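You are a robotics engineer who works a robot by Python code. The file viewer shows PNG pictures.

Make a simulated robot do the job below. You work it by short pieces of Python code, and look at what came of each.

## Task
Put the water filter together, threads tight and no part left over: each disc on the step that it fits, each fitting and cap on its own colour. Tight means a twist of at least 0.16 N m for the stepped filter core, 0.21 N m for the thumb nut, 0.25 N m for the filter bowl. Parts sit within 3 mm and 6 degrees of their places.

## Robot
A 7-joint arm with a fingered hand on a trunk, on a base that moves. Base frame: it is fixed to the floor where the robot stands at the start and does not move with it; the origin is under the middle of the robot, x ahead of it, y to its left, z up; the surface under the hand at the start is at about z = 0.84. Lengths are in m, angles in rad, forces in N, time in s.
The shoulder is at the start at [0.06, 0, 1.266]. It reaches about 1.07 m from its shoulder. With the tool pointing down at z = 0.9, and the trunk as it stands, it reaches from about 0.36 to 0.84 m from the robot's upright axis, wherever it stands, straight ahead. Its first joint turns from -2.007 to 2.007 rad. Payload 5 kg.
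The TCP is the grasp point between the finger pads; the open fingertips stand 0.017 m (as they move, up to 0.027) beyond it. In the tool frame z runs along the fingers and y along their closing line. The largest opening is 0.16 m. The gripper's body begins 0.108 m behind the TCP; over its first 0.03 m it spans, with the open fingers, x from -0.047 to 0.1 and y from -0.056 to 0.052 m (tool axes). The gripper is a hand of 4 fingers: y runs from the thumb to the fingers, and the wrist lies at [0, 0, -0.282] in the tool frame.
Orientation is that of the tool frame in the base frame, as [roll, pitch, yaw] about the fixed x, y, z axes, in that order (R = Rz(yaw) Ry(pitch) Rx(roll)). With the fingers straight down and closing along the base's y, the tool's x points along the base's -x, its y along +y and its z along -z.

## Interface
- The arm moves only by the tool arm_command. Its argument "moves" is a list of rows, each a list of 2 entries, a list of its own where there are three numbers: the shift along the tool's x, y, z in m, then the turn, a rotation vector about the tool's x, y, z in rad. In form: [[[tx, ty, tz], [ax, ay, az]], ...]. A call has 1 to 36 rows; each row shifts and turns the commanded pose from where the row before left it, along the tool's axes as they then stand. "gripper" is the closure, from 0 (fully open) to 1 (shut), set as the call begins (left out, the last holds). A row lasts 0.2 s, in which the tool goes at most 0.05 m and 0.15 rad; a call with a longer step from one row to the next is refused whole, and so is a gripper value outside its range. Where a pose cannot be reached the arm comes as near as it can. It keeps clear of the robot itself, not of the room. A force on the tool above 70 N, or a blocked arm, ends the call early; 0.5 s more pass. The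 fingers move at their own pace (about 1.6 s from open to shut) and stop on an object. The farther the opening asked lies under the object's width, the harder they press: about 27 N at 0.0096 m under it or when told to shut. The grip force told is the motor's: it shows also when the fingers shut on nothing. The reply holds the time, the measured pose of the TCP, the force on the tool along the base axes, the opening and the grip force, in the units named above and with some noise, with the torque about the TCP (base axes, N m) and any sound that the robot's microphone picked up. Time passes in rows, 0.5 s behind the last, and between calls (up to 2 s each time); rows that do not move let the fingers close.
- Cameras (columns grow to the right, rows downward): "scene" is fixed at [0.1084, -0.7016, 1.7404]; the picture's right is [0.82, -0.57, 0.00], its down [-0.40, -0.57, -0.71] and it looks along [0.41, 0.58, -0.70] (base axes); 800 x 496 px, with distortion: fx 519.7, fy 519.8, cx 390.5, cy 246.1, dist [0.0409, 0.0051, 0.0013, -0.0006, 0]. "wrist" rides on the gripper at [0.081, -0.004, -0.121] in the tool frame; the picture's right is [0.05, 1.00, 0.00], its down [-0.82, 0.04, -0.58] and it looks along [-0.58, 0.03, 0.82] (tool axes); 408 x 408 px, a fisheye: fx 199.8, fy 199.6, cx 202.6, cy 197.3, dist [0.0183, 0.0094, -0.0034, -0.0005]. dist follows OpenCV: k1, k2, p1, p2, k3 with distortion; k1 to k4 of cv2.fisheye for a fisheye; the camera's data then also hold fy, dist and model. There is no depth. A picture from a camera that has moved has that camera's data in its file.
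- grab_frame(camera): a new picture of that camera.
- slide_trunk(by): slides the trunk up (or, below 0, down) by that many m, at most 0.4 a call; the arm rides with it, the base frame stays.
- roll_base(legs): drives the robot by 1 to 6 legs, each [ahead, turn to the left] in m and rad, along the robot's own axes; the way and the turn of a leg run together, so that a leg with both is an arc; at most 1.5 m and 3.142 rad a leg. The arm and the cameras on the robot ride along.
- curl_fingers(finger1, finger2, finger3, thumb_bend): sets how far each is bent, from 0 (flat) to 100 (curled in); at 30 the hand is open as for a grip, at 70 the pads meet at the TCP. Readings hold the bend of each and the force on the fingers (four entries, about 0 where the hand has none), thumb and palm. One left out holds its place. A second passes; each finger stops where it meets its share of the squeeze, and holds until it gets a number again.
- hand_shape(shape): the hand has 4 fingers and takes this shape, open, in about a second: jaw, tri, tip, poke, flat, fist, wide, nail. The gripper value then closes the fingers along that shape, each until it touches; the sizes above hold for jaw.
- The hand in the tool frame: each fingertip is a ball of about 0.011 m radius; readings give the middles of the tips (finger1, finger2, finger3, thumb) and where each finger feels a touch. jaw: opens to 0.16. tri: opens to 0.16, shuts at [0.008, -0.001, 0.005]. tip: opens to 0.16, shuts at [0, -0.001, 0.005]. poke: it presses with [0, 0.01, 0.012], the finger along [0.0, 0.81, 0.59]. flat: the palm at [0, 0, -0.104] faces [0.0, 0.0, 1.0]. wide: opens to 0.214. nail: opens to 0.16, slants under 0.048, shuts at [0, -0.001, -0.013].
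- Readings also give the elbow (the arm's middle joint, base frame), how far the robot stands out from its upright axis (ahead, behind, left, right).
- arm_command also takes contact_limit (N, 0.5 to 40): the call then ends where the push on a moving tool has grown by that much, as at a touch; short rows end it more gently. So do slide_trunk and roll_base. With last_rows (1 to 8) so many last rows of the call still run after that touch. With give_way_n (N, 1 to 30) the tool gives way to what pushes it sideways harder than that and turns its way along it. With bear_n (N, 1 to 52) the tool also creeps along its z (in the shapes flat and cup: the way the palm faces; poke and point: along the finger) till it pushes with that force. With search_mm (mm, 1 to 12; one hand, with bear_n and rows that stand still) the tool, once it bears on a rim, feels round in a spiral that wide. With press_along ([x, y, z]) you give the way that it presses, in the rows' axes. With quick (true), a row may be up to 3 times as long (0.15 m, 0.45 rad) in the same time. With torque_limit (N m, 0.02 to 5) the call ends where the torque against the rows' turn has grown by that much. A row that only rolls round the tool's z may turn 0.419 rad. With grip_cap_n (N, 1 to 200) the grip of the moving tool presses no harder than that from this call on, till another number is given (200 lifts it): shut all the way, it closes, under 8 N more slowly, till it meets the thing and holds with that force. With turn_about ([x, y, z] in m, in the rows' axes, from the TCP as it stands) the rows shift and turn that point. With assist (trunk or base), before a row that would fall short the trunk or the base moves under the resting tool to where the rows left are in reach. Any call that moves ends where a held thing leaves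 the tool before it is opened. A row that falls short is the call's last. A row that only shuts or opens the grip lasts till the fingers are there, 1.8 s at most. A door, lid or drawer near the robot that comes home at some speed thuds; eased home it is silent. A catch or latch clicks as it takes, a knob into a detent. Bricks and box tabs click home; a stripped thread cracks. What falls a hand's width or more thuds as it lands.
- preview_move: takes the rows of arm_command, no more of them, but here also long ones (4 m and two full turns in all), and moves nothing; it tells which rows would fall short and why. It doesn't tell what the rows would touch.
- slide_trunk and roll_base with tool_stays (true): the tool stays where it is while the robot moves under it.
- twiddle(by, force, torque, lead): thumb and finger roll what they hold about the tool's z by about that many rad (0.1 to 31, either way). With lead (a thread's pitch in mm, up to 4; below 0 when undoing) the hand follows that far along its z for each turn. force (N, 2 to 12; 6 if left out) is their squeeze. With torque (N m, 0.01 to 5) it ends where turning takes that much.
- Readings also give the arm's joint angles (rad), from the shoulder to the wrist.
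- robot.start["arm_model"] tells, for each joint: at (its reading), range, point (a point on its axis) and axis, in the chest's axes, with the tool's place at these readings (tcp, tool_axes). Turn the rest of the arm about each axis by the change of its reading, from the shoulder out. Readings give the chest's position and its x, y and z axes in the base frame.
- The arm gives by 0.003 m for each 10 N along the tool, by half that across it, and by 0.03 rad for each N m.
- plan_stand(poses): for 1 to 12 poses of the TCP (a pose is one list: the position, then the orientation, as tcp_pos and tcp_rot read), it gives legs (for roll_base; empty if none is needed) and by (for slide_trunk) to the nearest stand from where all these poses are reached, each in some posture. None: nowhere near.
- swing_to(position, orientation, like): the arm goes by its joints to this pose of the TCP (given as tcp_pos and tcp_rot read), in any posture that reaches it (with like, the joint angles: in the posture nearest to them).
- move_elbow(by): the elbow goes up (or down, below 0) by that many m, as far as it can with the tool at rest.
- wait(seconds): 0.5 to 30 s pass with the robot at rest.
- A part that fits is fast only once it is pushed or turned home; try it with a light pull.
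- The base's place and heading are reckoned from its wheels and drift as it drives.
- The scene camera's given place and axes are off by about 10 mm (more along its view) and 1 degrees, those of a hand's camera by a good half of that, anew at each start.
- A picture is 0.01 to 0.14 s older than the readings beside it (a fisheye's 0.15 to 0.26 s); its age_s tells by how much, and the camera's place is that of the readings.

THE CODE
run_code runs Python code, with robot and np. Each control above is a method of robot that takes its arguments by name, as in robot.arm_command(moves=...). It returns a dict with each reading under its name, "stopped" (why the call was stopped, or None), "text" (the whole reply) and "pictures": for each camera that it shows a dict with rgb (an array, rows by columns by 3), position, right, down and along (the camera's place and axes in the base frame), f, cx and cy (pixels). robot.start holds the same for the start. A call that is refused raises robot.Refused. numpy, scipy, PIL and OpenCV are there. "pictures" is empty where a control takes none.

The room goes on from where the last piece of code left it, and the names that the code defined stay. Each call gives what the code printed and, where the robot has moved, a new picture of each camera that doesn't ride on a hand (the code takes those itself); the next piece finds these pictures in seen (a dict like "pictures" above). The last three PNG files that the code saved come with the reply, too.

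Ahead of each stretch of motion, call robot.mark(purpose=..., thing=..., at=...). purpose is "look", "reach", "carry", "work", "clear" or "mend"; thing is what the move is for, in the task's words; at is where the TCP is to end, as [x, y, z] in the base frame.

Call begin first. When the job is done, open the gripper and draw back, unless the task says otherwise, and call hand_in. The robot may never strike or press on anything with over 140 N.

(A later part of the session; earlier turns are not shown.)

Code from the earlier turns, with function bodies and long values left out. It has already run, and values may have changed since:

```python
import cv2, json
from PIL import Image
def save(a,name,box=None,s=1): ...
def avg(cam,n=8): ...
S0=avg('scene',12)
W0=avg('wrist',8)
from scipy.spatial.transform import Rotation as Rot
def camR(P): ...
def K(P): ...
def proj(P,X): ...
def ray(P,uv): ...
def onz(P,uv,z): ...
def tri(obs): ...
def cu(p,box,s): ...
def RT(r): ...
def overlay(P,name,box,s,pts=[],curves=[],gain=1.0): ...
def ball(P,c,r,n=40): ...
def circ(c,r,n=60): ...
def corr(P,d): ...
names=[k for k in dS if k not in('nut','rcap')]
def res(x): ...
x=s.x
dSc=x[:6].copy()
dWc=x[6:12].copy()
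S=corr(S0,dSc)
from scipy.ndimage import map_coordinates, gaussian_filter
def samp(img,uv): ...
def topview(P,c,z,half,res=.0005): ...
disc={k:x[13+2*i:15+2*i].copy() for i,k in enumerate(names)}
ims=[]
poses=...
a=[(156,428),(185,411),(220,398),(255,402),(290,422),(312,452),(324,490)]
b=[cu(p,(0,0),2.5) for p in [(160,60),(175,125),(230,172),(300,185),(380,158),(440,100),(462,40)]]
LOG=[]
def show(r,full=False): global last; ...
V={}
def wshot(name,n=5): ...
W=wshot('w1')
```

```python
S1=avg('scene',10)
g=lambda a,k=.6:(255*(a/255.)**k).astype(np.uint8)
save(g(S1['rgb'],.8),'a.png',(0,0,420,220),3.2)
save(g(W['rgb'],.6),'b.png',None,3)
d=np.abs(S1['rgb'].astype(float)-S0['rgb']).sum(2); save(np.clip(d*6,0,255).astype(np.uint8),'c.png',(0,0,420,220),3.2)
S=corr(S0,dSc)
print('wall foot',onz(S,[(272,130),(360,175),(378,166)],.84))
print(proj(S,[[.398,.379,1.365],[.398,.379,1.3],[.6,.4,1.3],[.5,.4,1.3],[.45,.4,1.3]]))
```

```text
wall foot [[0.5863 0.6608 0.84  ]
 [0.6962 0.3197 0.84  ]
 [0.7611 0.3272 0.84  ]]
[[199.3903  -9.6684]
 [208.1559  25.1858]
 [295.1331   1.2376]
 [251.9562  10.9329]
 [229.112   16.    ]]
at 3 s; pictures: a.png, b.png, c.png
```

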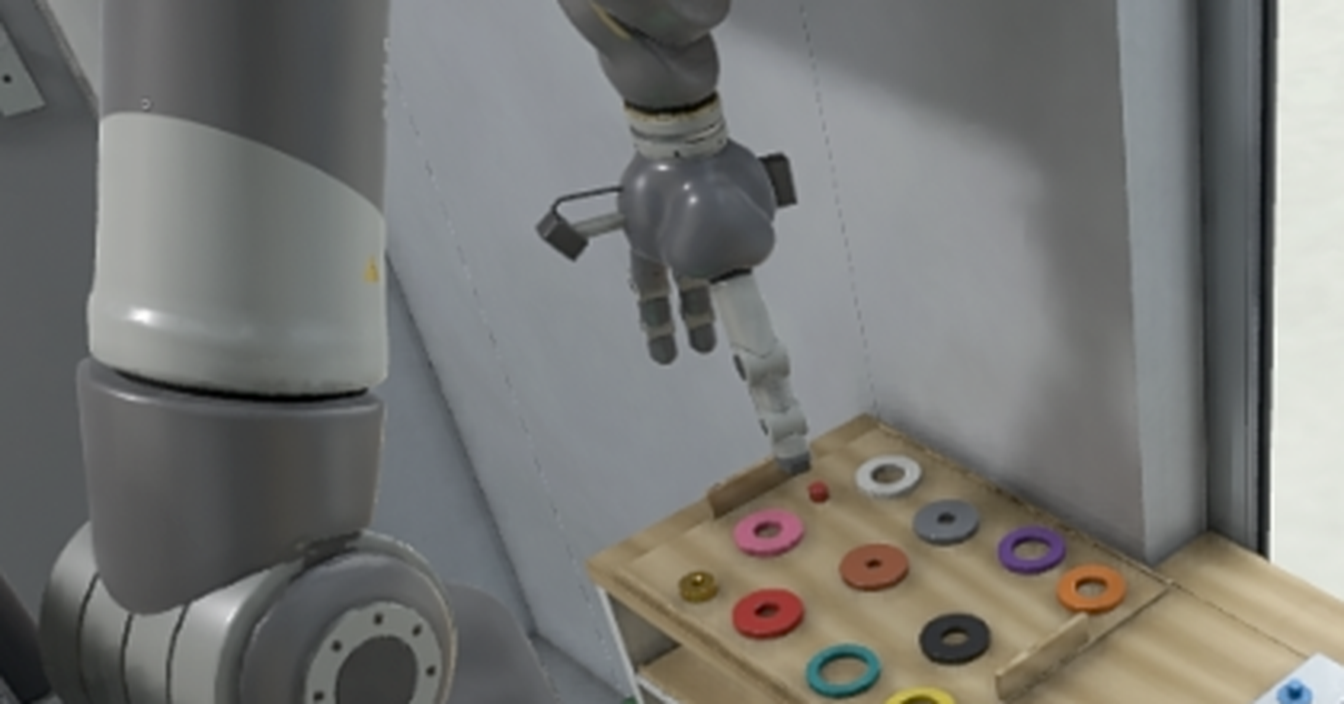

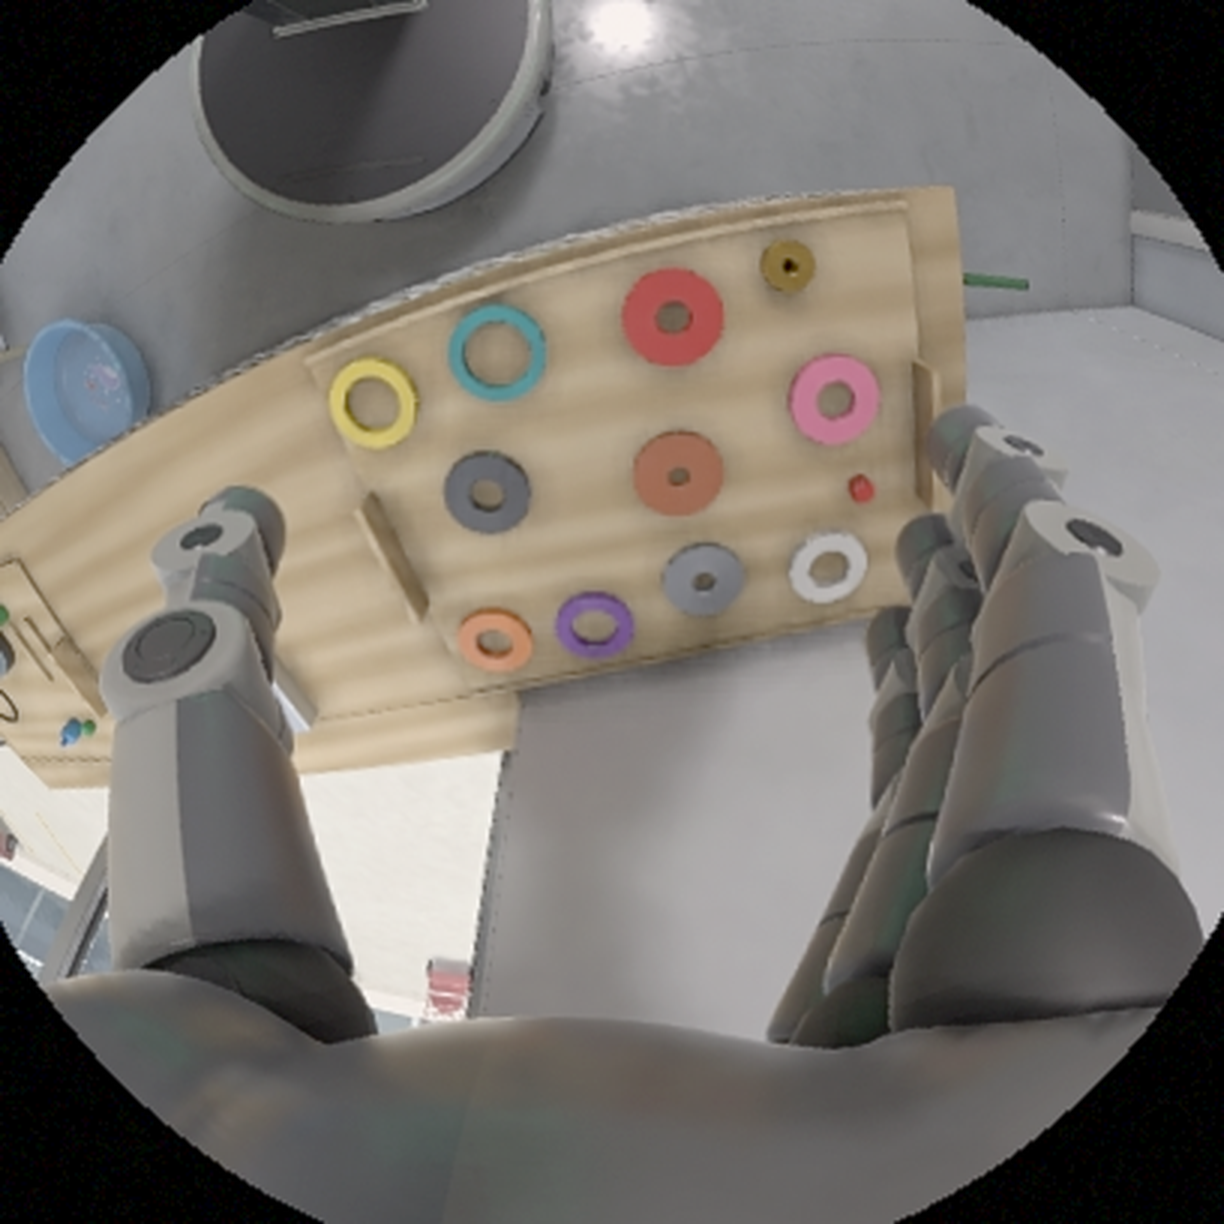

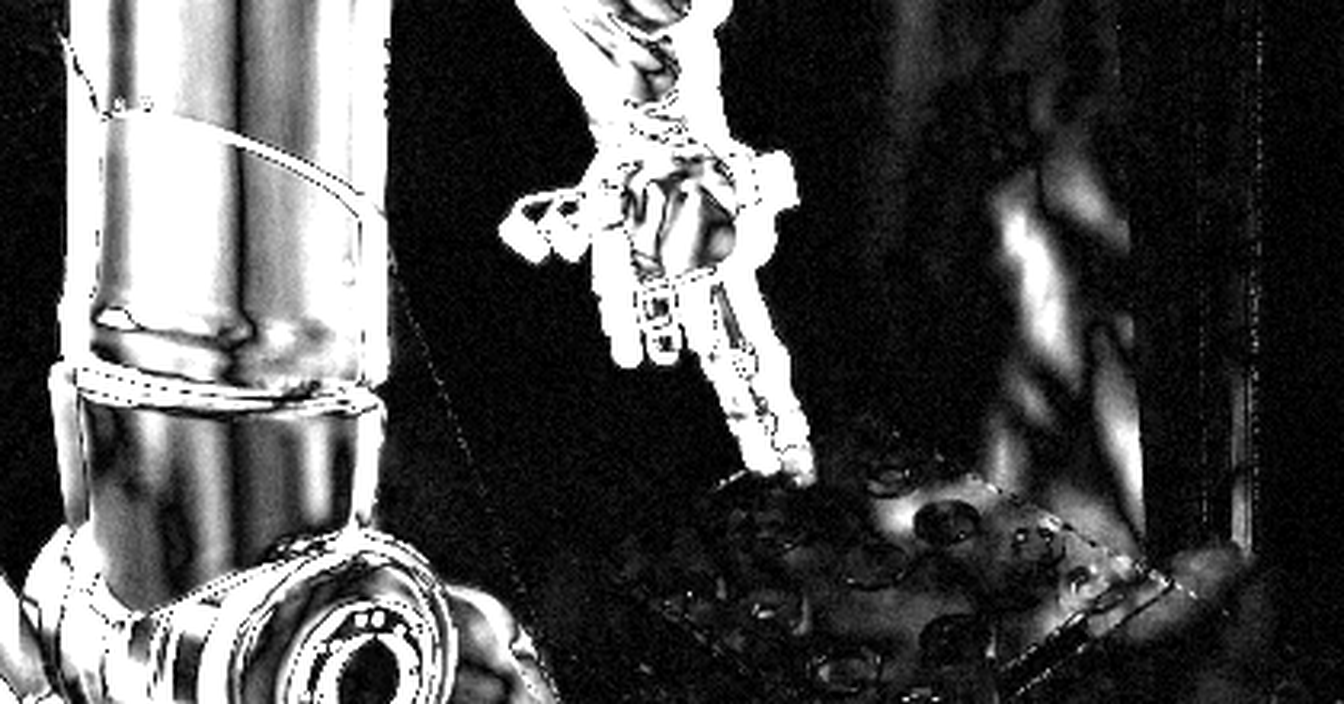

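```python
nW=np.array([.963,.268,0]);tW=np.array([-.268,.963,0])
for s_ in [0.1,.15,.2,.3,.4]:
    for nd in [.55,.74]:
        zs=np.arange(1.1,1.7,.005);X=np.array([nW*nd+tW*s_+[0,0,z] for z in zs]);v=proj(S,X)[:,1];print(s_,nd,X[0,:2],'seen free up to',zs[np.argmax(v<0)].round(3))
def Rd(yaw):  # fingers down; yaw 0 = camera on robot's side, closing along y
    return Rot.from_euler('xyz',[np.pi,0,np.pi+yaw])
def cur():
    return np.array(last['tcp_pos'],float),Rot.from_euler('xyz',last['tcp_rot'])
def mkrows(wps,p0=None,R0=None,v=.045,w=.13,blend=.04,ease=True,vend=None):
    if p0 is None: p0,R0=cur()
    Ps=[np.array(p0,float)];Rs=[R0]
    for q in wps:
        Ps.append(np.array(q[0],float));Rs.append(q[1] if len(q)>1 and q[1] is not None else Rs[-1])
    # dense path (position + accumulated world rotation), corners rounded
    D=[];RR=[]
    seg=[max(np.linalg.norm(Ps[i+1]-Ps[i]),(Rs[i+1]*Rs[i].inv()).magnitude()*v/w,1e-6) for i in range(len(Ps)-1)]
    def at(i,u): return Ps[i]+(Ps[i+1]-Ps[i])*u, Rot.from_rotvec((Rs[i+1]*Rs[i].inv()).as_rotvec()*u)*Rs[i]
    b=[0]+[min(blend,seg[i]*.5,seg[i+1]*.5) for i in range(len(seg)-1)]+[0]
    for i in range(len(seg)):
        for u in np.linspace(b[i]/seg[i],1-b[i+1]/seg[i],60):
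            p,R=at(i,u);D.append(p);RR.append(R)
        if i<len(seg)-1 and b[i+1]>0:
            for u in np.linspace(0,1,25)[1:-1]:
                pa,Ra=at(i,1-(1-u)*b[i+1]/seg[i]);pb,Rb=at(i+1,u*b[i+1]/seg[i+1])
                D.append(pa*(1-u)+pb*u);RR.append(Rot.from_rotvec((Rb*Ra.inv()).as_rotvec()*u)*Ra)
    D=np.array(D)
    ds=np.array([max(np.linalg.norm(D[i+1]-D[i])/v,(RR[i+1]*RR[i].inv()).magnitude()/w) for i in range(len(D)-1)])
    s=np.r_[0,np.cumsum(ds)];L=s[-1]
    n=1
    while True:
        wt=np.ones(n)
        if ease and n>=3: wt[0]=.55;wt[-1]=.35
        if ease and n>=5: wt[-2]=.7
        if wt.sum()>=L-1e-9: break
        n+=1
    ss=np.cumsum(wt)/wt.sum()*L
    rows=[];p,R=Ps[0],Rs[0]
    for q in ss:
        j=min(max(np.searchsorted(s,q)-1,0),len(ds)-1);u=min(1,(q-s[j])/max(ds[j],1e-12))
        p2=D[j]+(D[j+1]-D[j])*u;R2=Rot.from_rotvec((RR[j+1]*RR[j].inv()).as_rotvec()*u)*RR[j]
        rows.append([R.inv().apply(p2-p).round(6).tolist(),(R.inv()*R2).as_rotvec().round(6).tolist()]);p,R=p2,R2
    return rows
def go(wps,v=.045,w=.13,blend=.04,ease=True,pre=[],post=[],**kw):
    rows=pre+mkrows(wps,v=v,w=w,blend=blend,ease=ease)+post
    assert len(rows)<=36,len(rows)
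    return show(robot.arm_command(moves=rows,**kw))
Z=[[0,0,0],[0,0,0]]
robot.mark(purpose='mend',thing='arm away from the obstacle above the left tray',at=[0.47,0.08,1.08])
wps=[([.385,.36,1.07],None),([.47,.08,1.08],Rd(0))]
print(robot.preview_move(moves=mkrows(wps))['text'])
r=go(wps); print(r['elbow'],r['joint angles'])
```

```text
0.1 0.55 [0.5029 0.2437] seen free up to 1.375
0.1 0.74 [0.6858 0.2946] seen free up to 1.32
0.15 0.55 [0.4895 0.2919] seen free up to 1.36
0.15 0.74 [0.6724 0.3428] seen free up to 1.31
0.2 0.55 [0.4761 0.34  ] seen free up to 1.35
0.2 0.74 [0.659  0.3909] seen free up to 1.295
0.3 0.55 [0.4493 0.4363] seen free up to 1.32
0.3 0.74 [0.6322 0.4872] seen free up to 1.27
0.4 0.55 [0.4225 0.5326] seen free up to 1.295
0.4 0.74 [0.6054 0.5835] seen free up to 1.245
every row is in reach
fingertips at the last pose, as now bent (base frame): [[0.441, 0.17, 1.072], [0.471, 0.17, 1.072], [0.501, 0.17, 1.072], [0.471, -0.012, 1.075]]
t 5.0 pos [0.4705, 0.0789, 1.0776] rot [3.136, -0.002, 3.14] F [0.0, 0.4, 0.8] M [0.0, 0.02, 0.0] op 0.1601 gf 0.1  
   > the wrist leant on something, up to 5 N
   > stops so far: 1
[0.1985, 0.0065, 1.6338] [-0.007, 0.239, 0.243, 2.206, -0.293, 0.824, -1.513]
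at 5 s; pictures: scene
```

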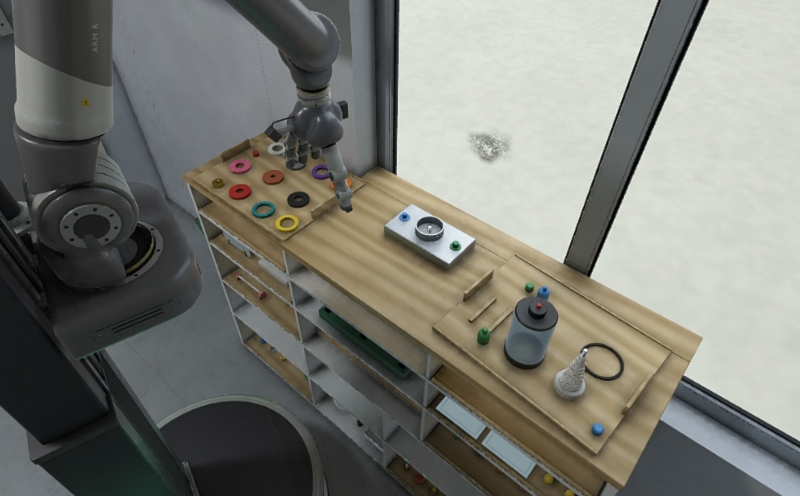

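```python
W=wshot('w2');save(W['rgb'],'a.png',None,2.5)
S2=avg('scene',6);V['s2']=S2
robot.mark(purpose='reach',thing='O-ring',at=[0.78,-0.46,0.875])
r=show(robot.roll_base(legs=[[0.08,-0.30]]),True)
W=wshot('w3');save(W['rgb'],'b.png',None,2.5)
S3=avg('scene',6);V['s3']=S3
```

```text
clock: 6.8
tcp_pos: [0.5516, -0.0736, 1.0776]
tcp_rot: [-3.14, 0.001, 2.84]
contact_force: [-0.2, 1.1, -0.3]
moment: [-0.01, -0.01, -0.03]
opening: 0.1601
grasp_force: 0.1
shape: jaw
bend: [30.0, 30.0, 30.0, 30.0]
finger forces: [0.0, 0.1, 0.1, 0.0, 0.1, 0.0]
fingertips: [[0.0301, 0.0895, 0.006], [-0.0005, 0.0894, 0.0059], [-0.0305, 0.0908, 0.0059], [-0.0001, -0.0921, 0.0042]]
joint angles: [-0.012, 0.236, 0.241, 2.21, -0.298, 0.819, -1.503]
elbow: [0.2669, -0.0643, 1.6307]
trunk travel left (down, up): [-0.875, 0.115]
robot x, y, heading: [0.0887, -0.0161, -0.33]
stands out: [0.521, 0.302, 0.345, 0.345]
chest position: [0.0857, -0.0147, 1.2671]
chest axes: [[0.9456, -0.3254, 0.0002], [0.3254, 0.9456, -0.0002], [-0.0001, 0.0003, 1.0]]
stops so far: 1
at 7 s; pictures: scene, a.png, b.png
```

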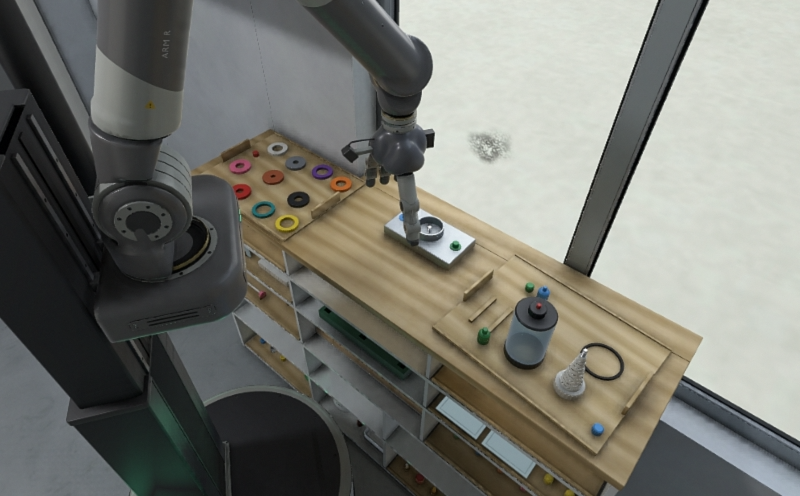

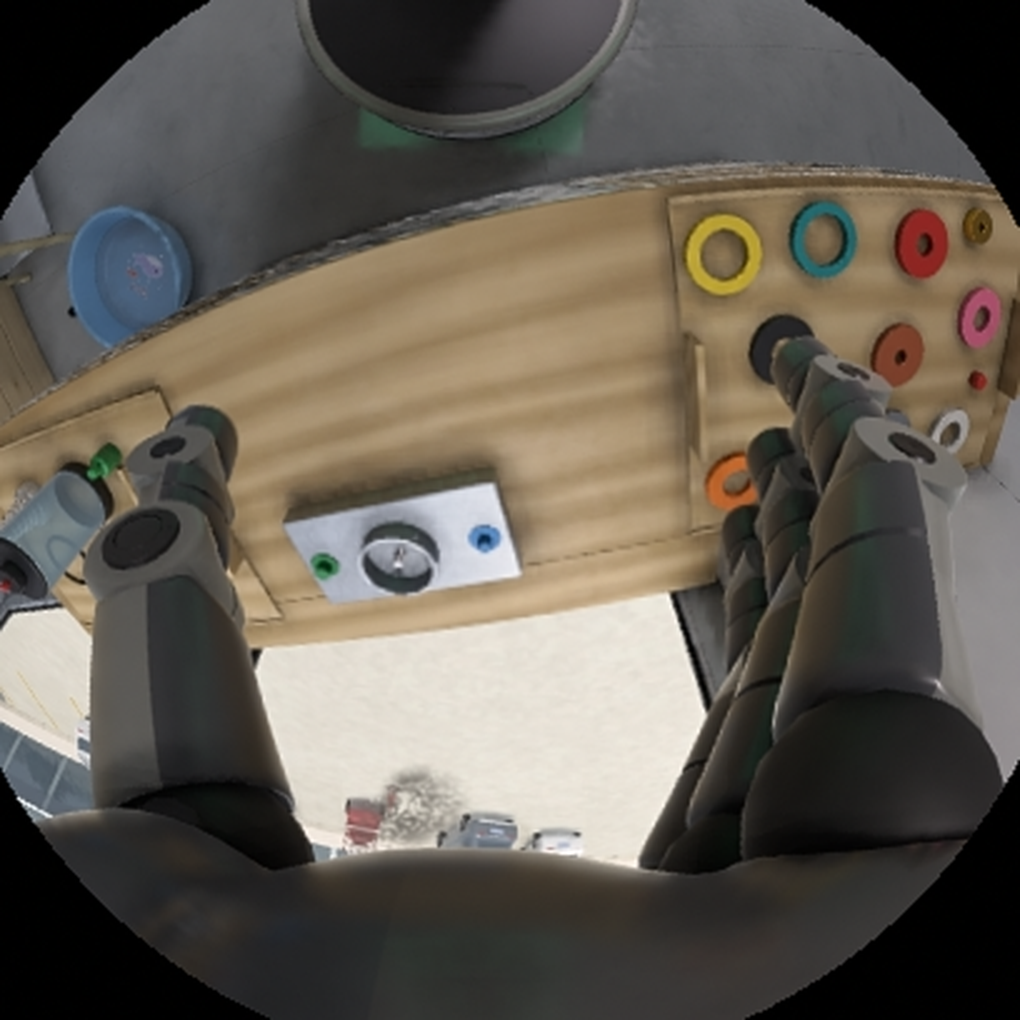

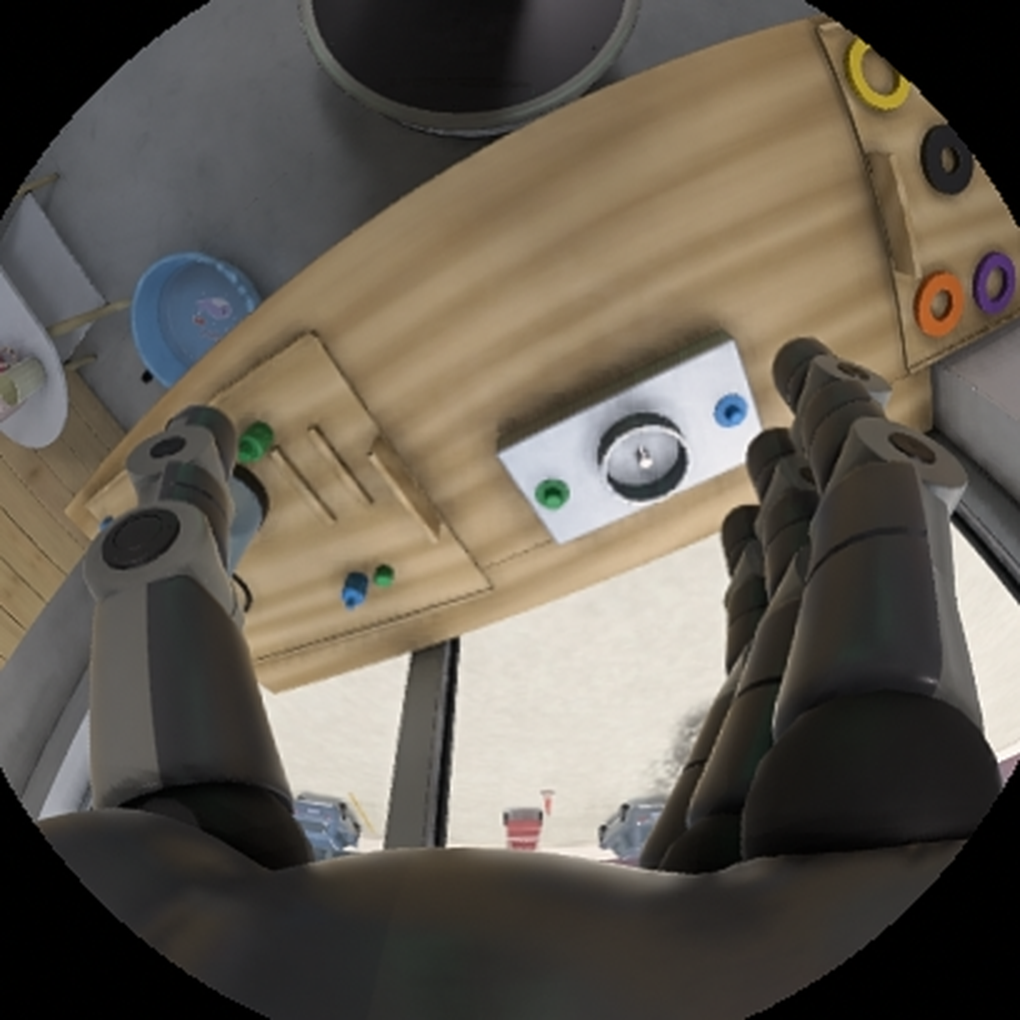

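```python
save(g(S3['rgb'],.9),'a.png',(180,0,420,200),5)
save(V['w3']['rgb'],'b.png',(190,120,315,225),9)
save(V['w2']['rgb'],'c.png',(105,175,220,250),10)
def onwall(P,uv,nd=.748):
    d=ray(P,uv);t=(nd-P['position']@nW)/(d@nW);X=P['position']+d*t[:,None];return np.c_[X@tW,X[:,2]]
print(onwall(S,[(215,5),(225,10),(260,25),(320,47),(352,62)]))
for k,uv in [('w1',(620/3,28/3))]:
    Wk=corr(V[k],dWc);d=ray(Wk,uv)[0];F=onz(Wk,uv,0)
    for h in [2.3,2.6,2.9]: print('lamp',h,F+np.array([d[0],d[1],-d[2]])*h/-d[2])
```

```text
[[0.6462 1.166 ]
 [0.6024 1.1642]
 [0.455  1.1654]
 [0.229  1.1763]
 [0.1227 1.1732]]
lamp 2.3 [-0.7455  0.4156  2.3   ]
lamp 2.6 [-0.8375  0.4187  2.6   ]
lamp 2.9 [-0.9294  0.4217  2.9   ]
at 7 s; pictures: a.png, b.png, c.png
```

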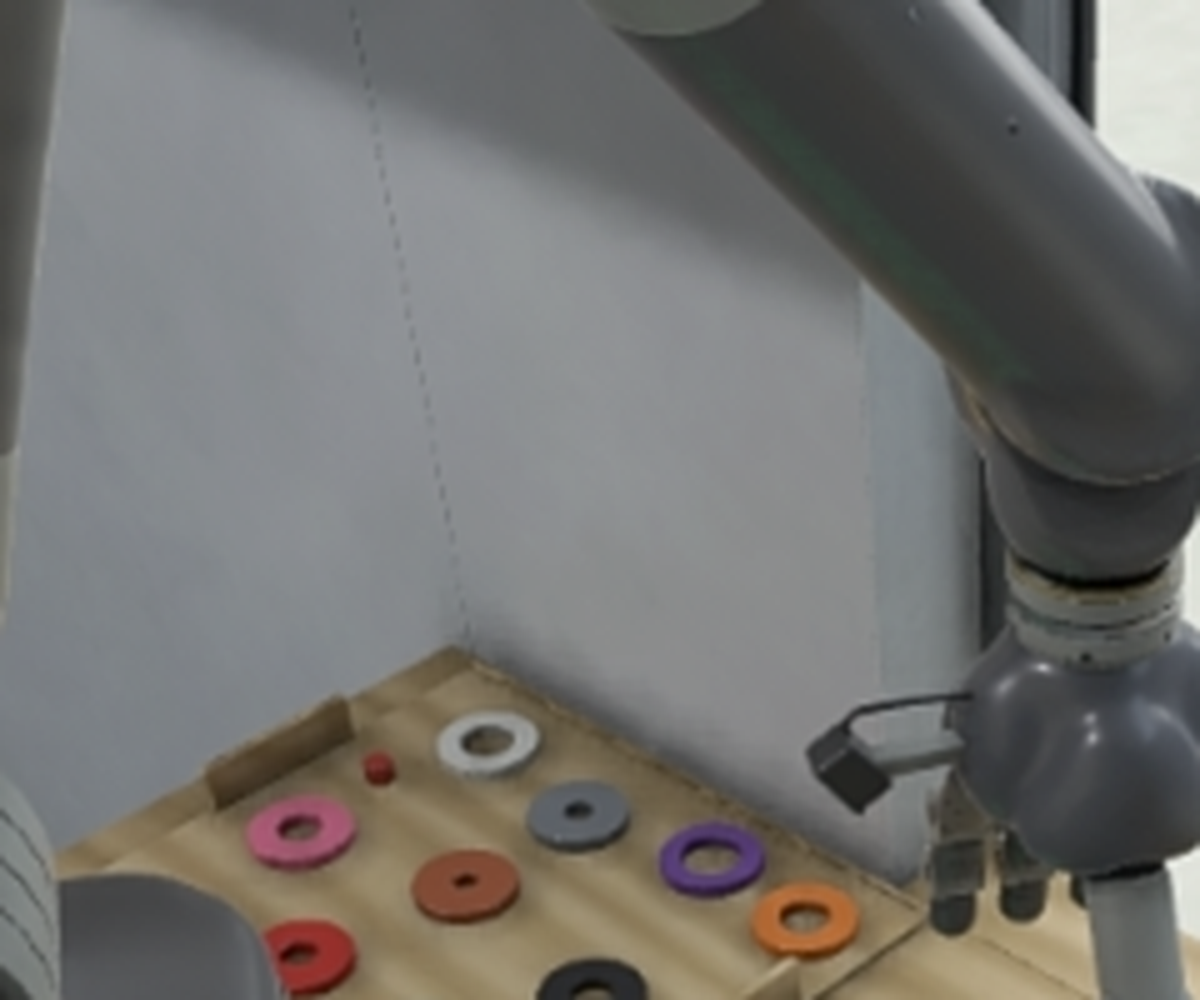

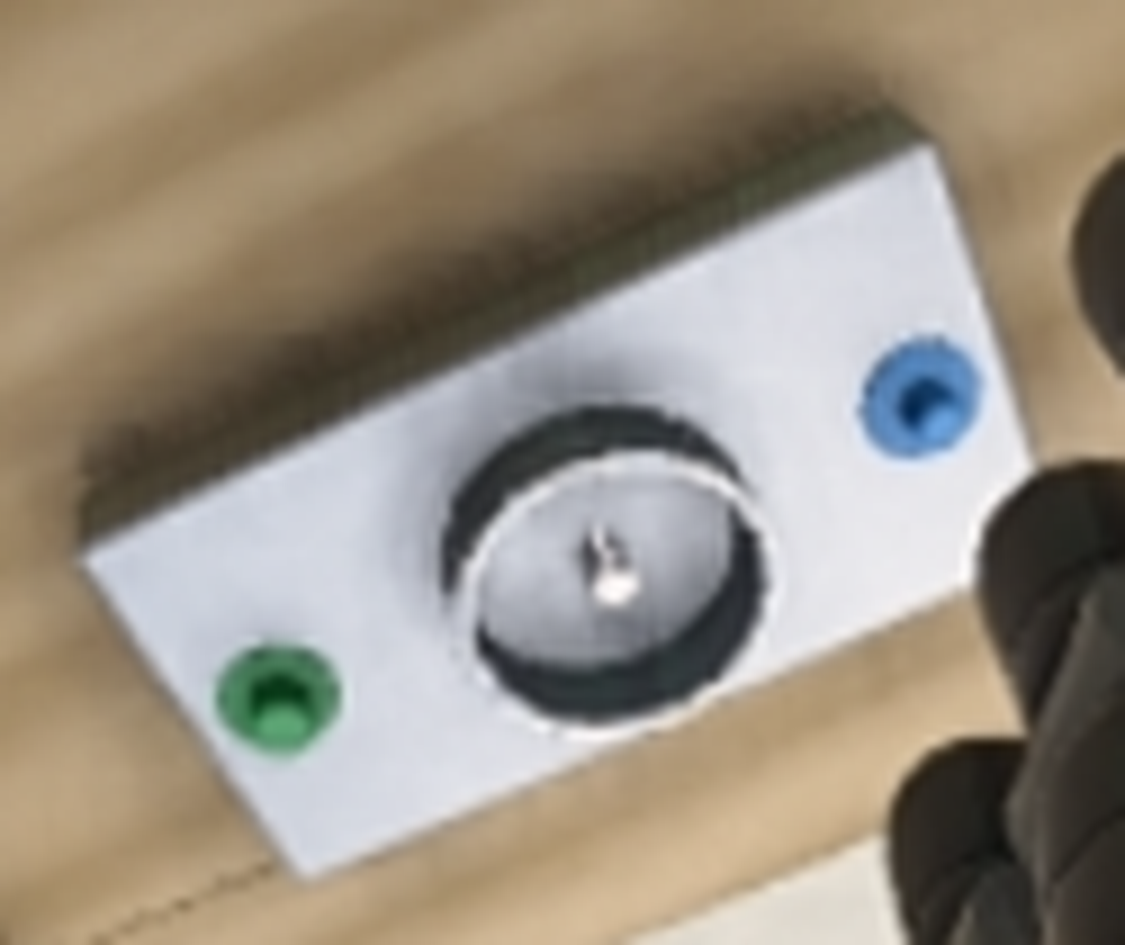

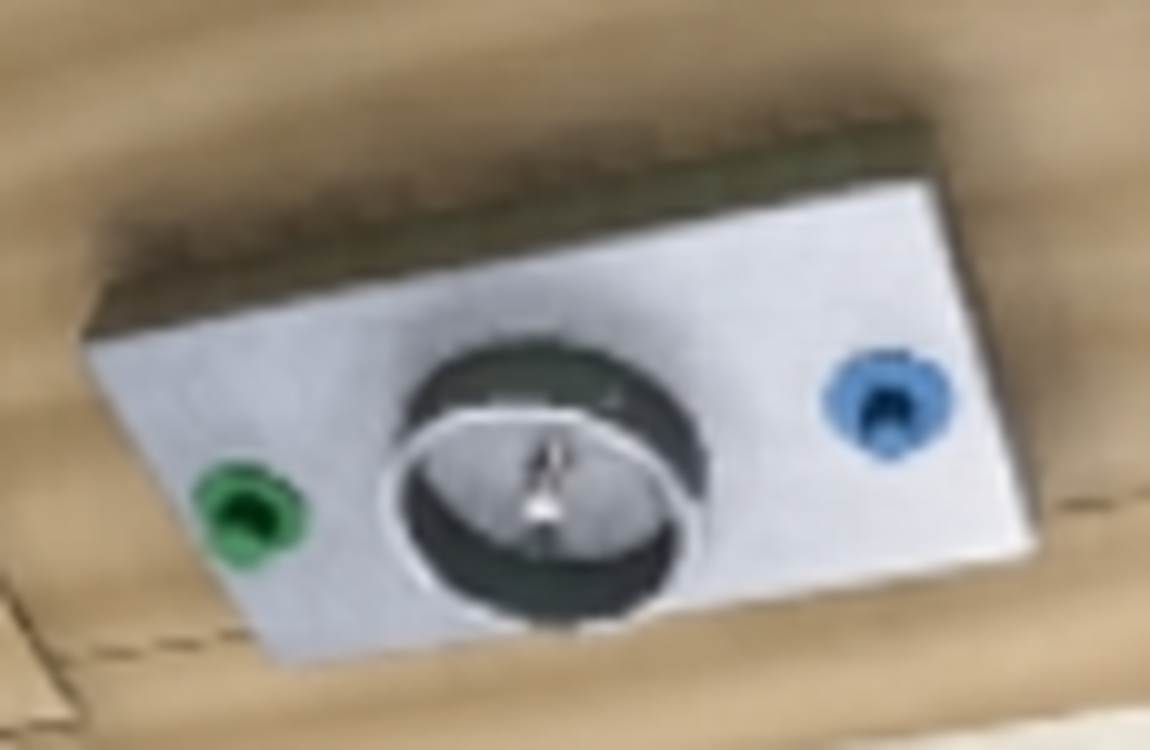

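```python
import time
W2=corr(V['w2'],dWc)
print('nipple',tri([(S,cu((740,297),(465,275),10)),(W2,cu((3,586),(0,0),2.5))]))
robot.mark(purpose='reach',thing='O-ring',at=[0.78,-0.46,0.875])
r=go([([.72,-.24,1.075],Rd(-.38))])
W=wshot('w4');save(W['rgb'],'a.png',None,2.5);V['s4']=avg('scene',5)
```

```text
nipple (array([ 0.6621, -0.3605,  1.0023]), [array([-0.2,  0.3]), array([0. , 0.2])])
t 8.7 pos [0.7214, -0.2396, 1.0727] rot [-3.138, -0.002, 2.765] F [-0.1, 0.2, -0.7] M [-0.02, -0.02, -0.01] op 0.1601 gf 0.1  
   > stops so far: 1
at 9 s; pictures: scene, a.png
```

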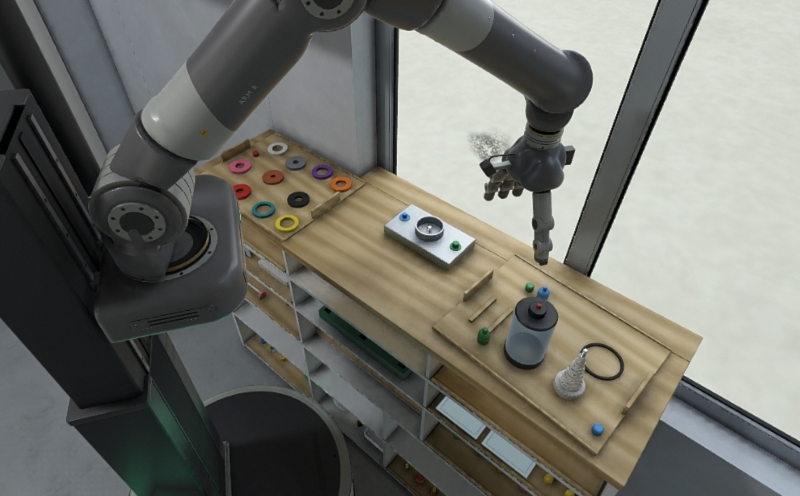

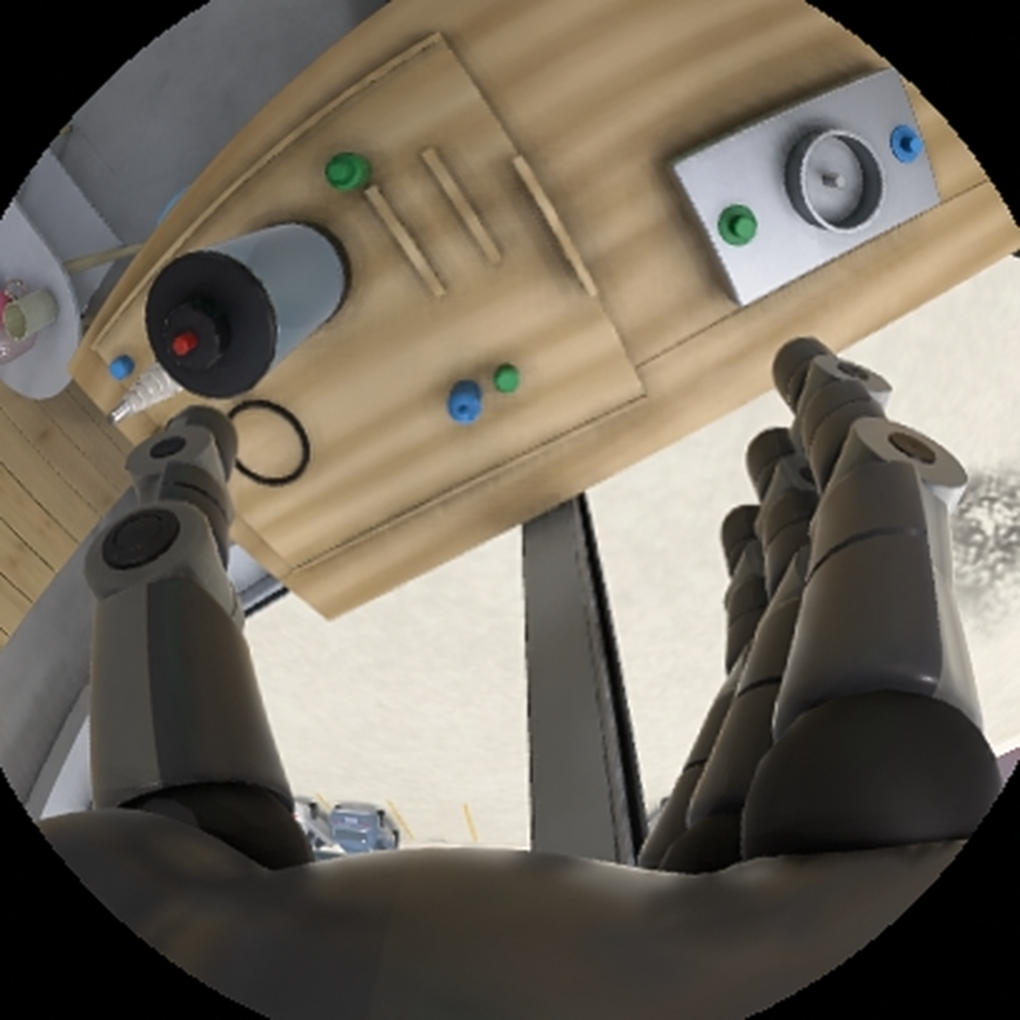

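```python
r=go([([.772,-.40,1.055],Rd(-.42)),([.777,-.457,1.0],Rd(-.42))],gripper=.28)
print(r['fingertips'],r['bend'])
W=wshot('w5');save(W['rgb'],'a.png',None,2.5);V['s5']=avg('scene',5)
```

```text
t 10.6 pos [0.7756, -0.4562, 1.0005] rot [3.136, -0.001, 2.716] F [-0.6, -0.2, 0.1] M [-0.01, -0.01, -0.03] op 0.1141 gf 0.0  
   > stops so far: 1
[[0.0304, 0.0673, 0.007], [0.0001, 0.0665, 0.0061], [-0.0298, 0.0679, 0.0074], [-0.0003, -0.0703, 0.0043]] [41.0, 41.0, 41.0, 42.0]
at 11 s; pictures: scene, a.png
```

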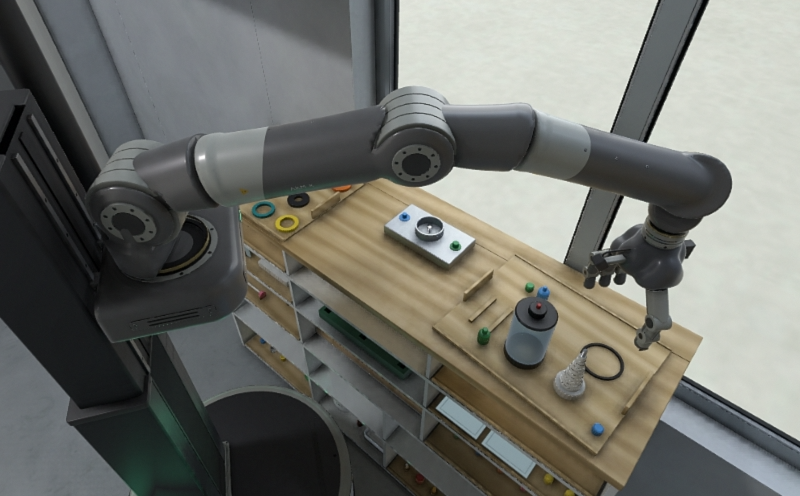

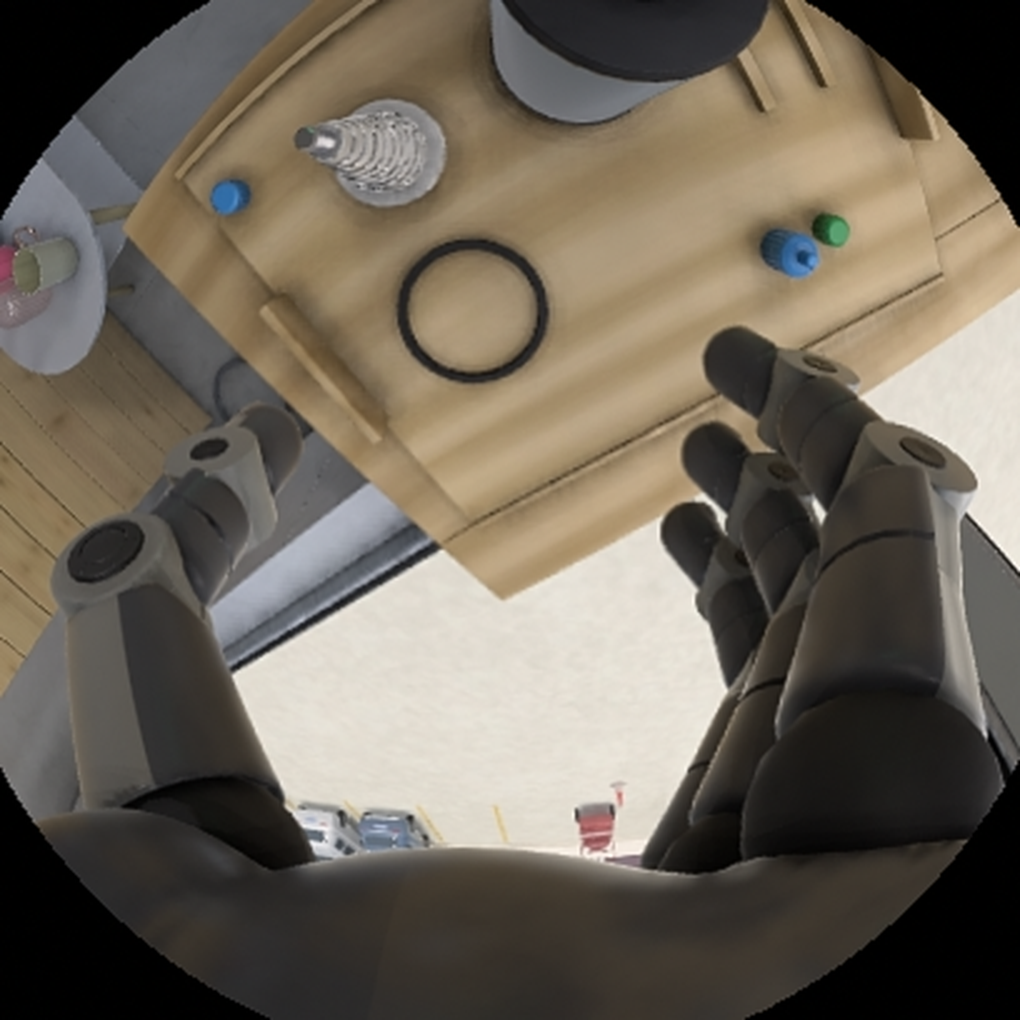

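```python
V['w0']=W0;V['s0']=S0
for k in ['w2','w3','w4','w5']: pass
def crop(v,c,half,s,name,gain=1.):
    P=corr(V[v],dWc if v[0]=='w' else dSc);uv=proj(P,c)[0].round().astype(int)
    box=(uv[0]-half,uv[1]-half,uv[0]+half,uv[1]+half);overlay(P,name,box,s,gain=gain);print(v,box,s);return box
crop('w4',[.703,.01,.87],60,9,'a.png')
crop('w5',[.70,-.46,.88],55,10,'b.png')
crop('w5',[.79,-.26,.86],25,16,'c.png')
```

```text
w4 (np.int64(278), np.int64(14), np.int64(398), np.int64(134)) 9
w5 (np.int64(118), np.int64(18), np.int64(228), np.int64(128)) 10
w5 (np.int64(310), np.int64(71), np.int64(360), np.int64(121)) 16
at 11 s; pictures: a.png, b.png, c.png
```

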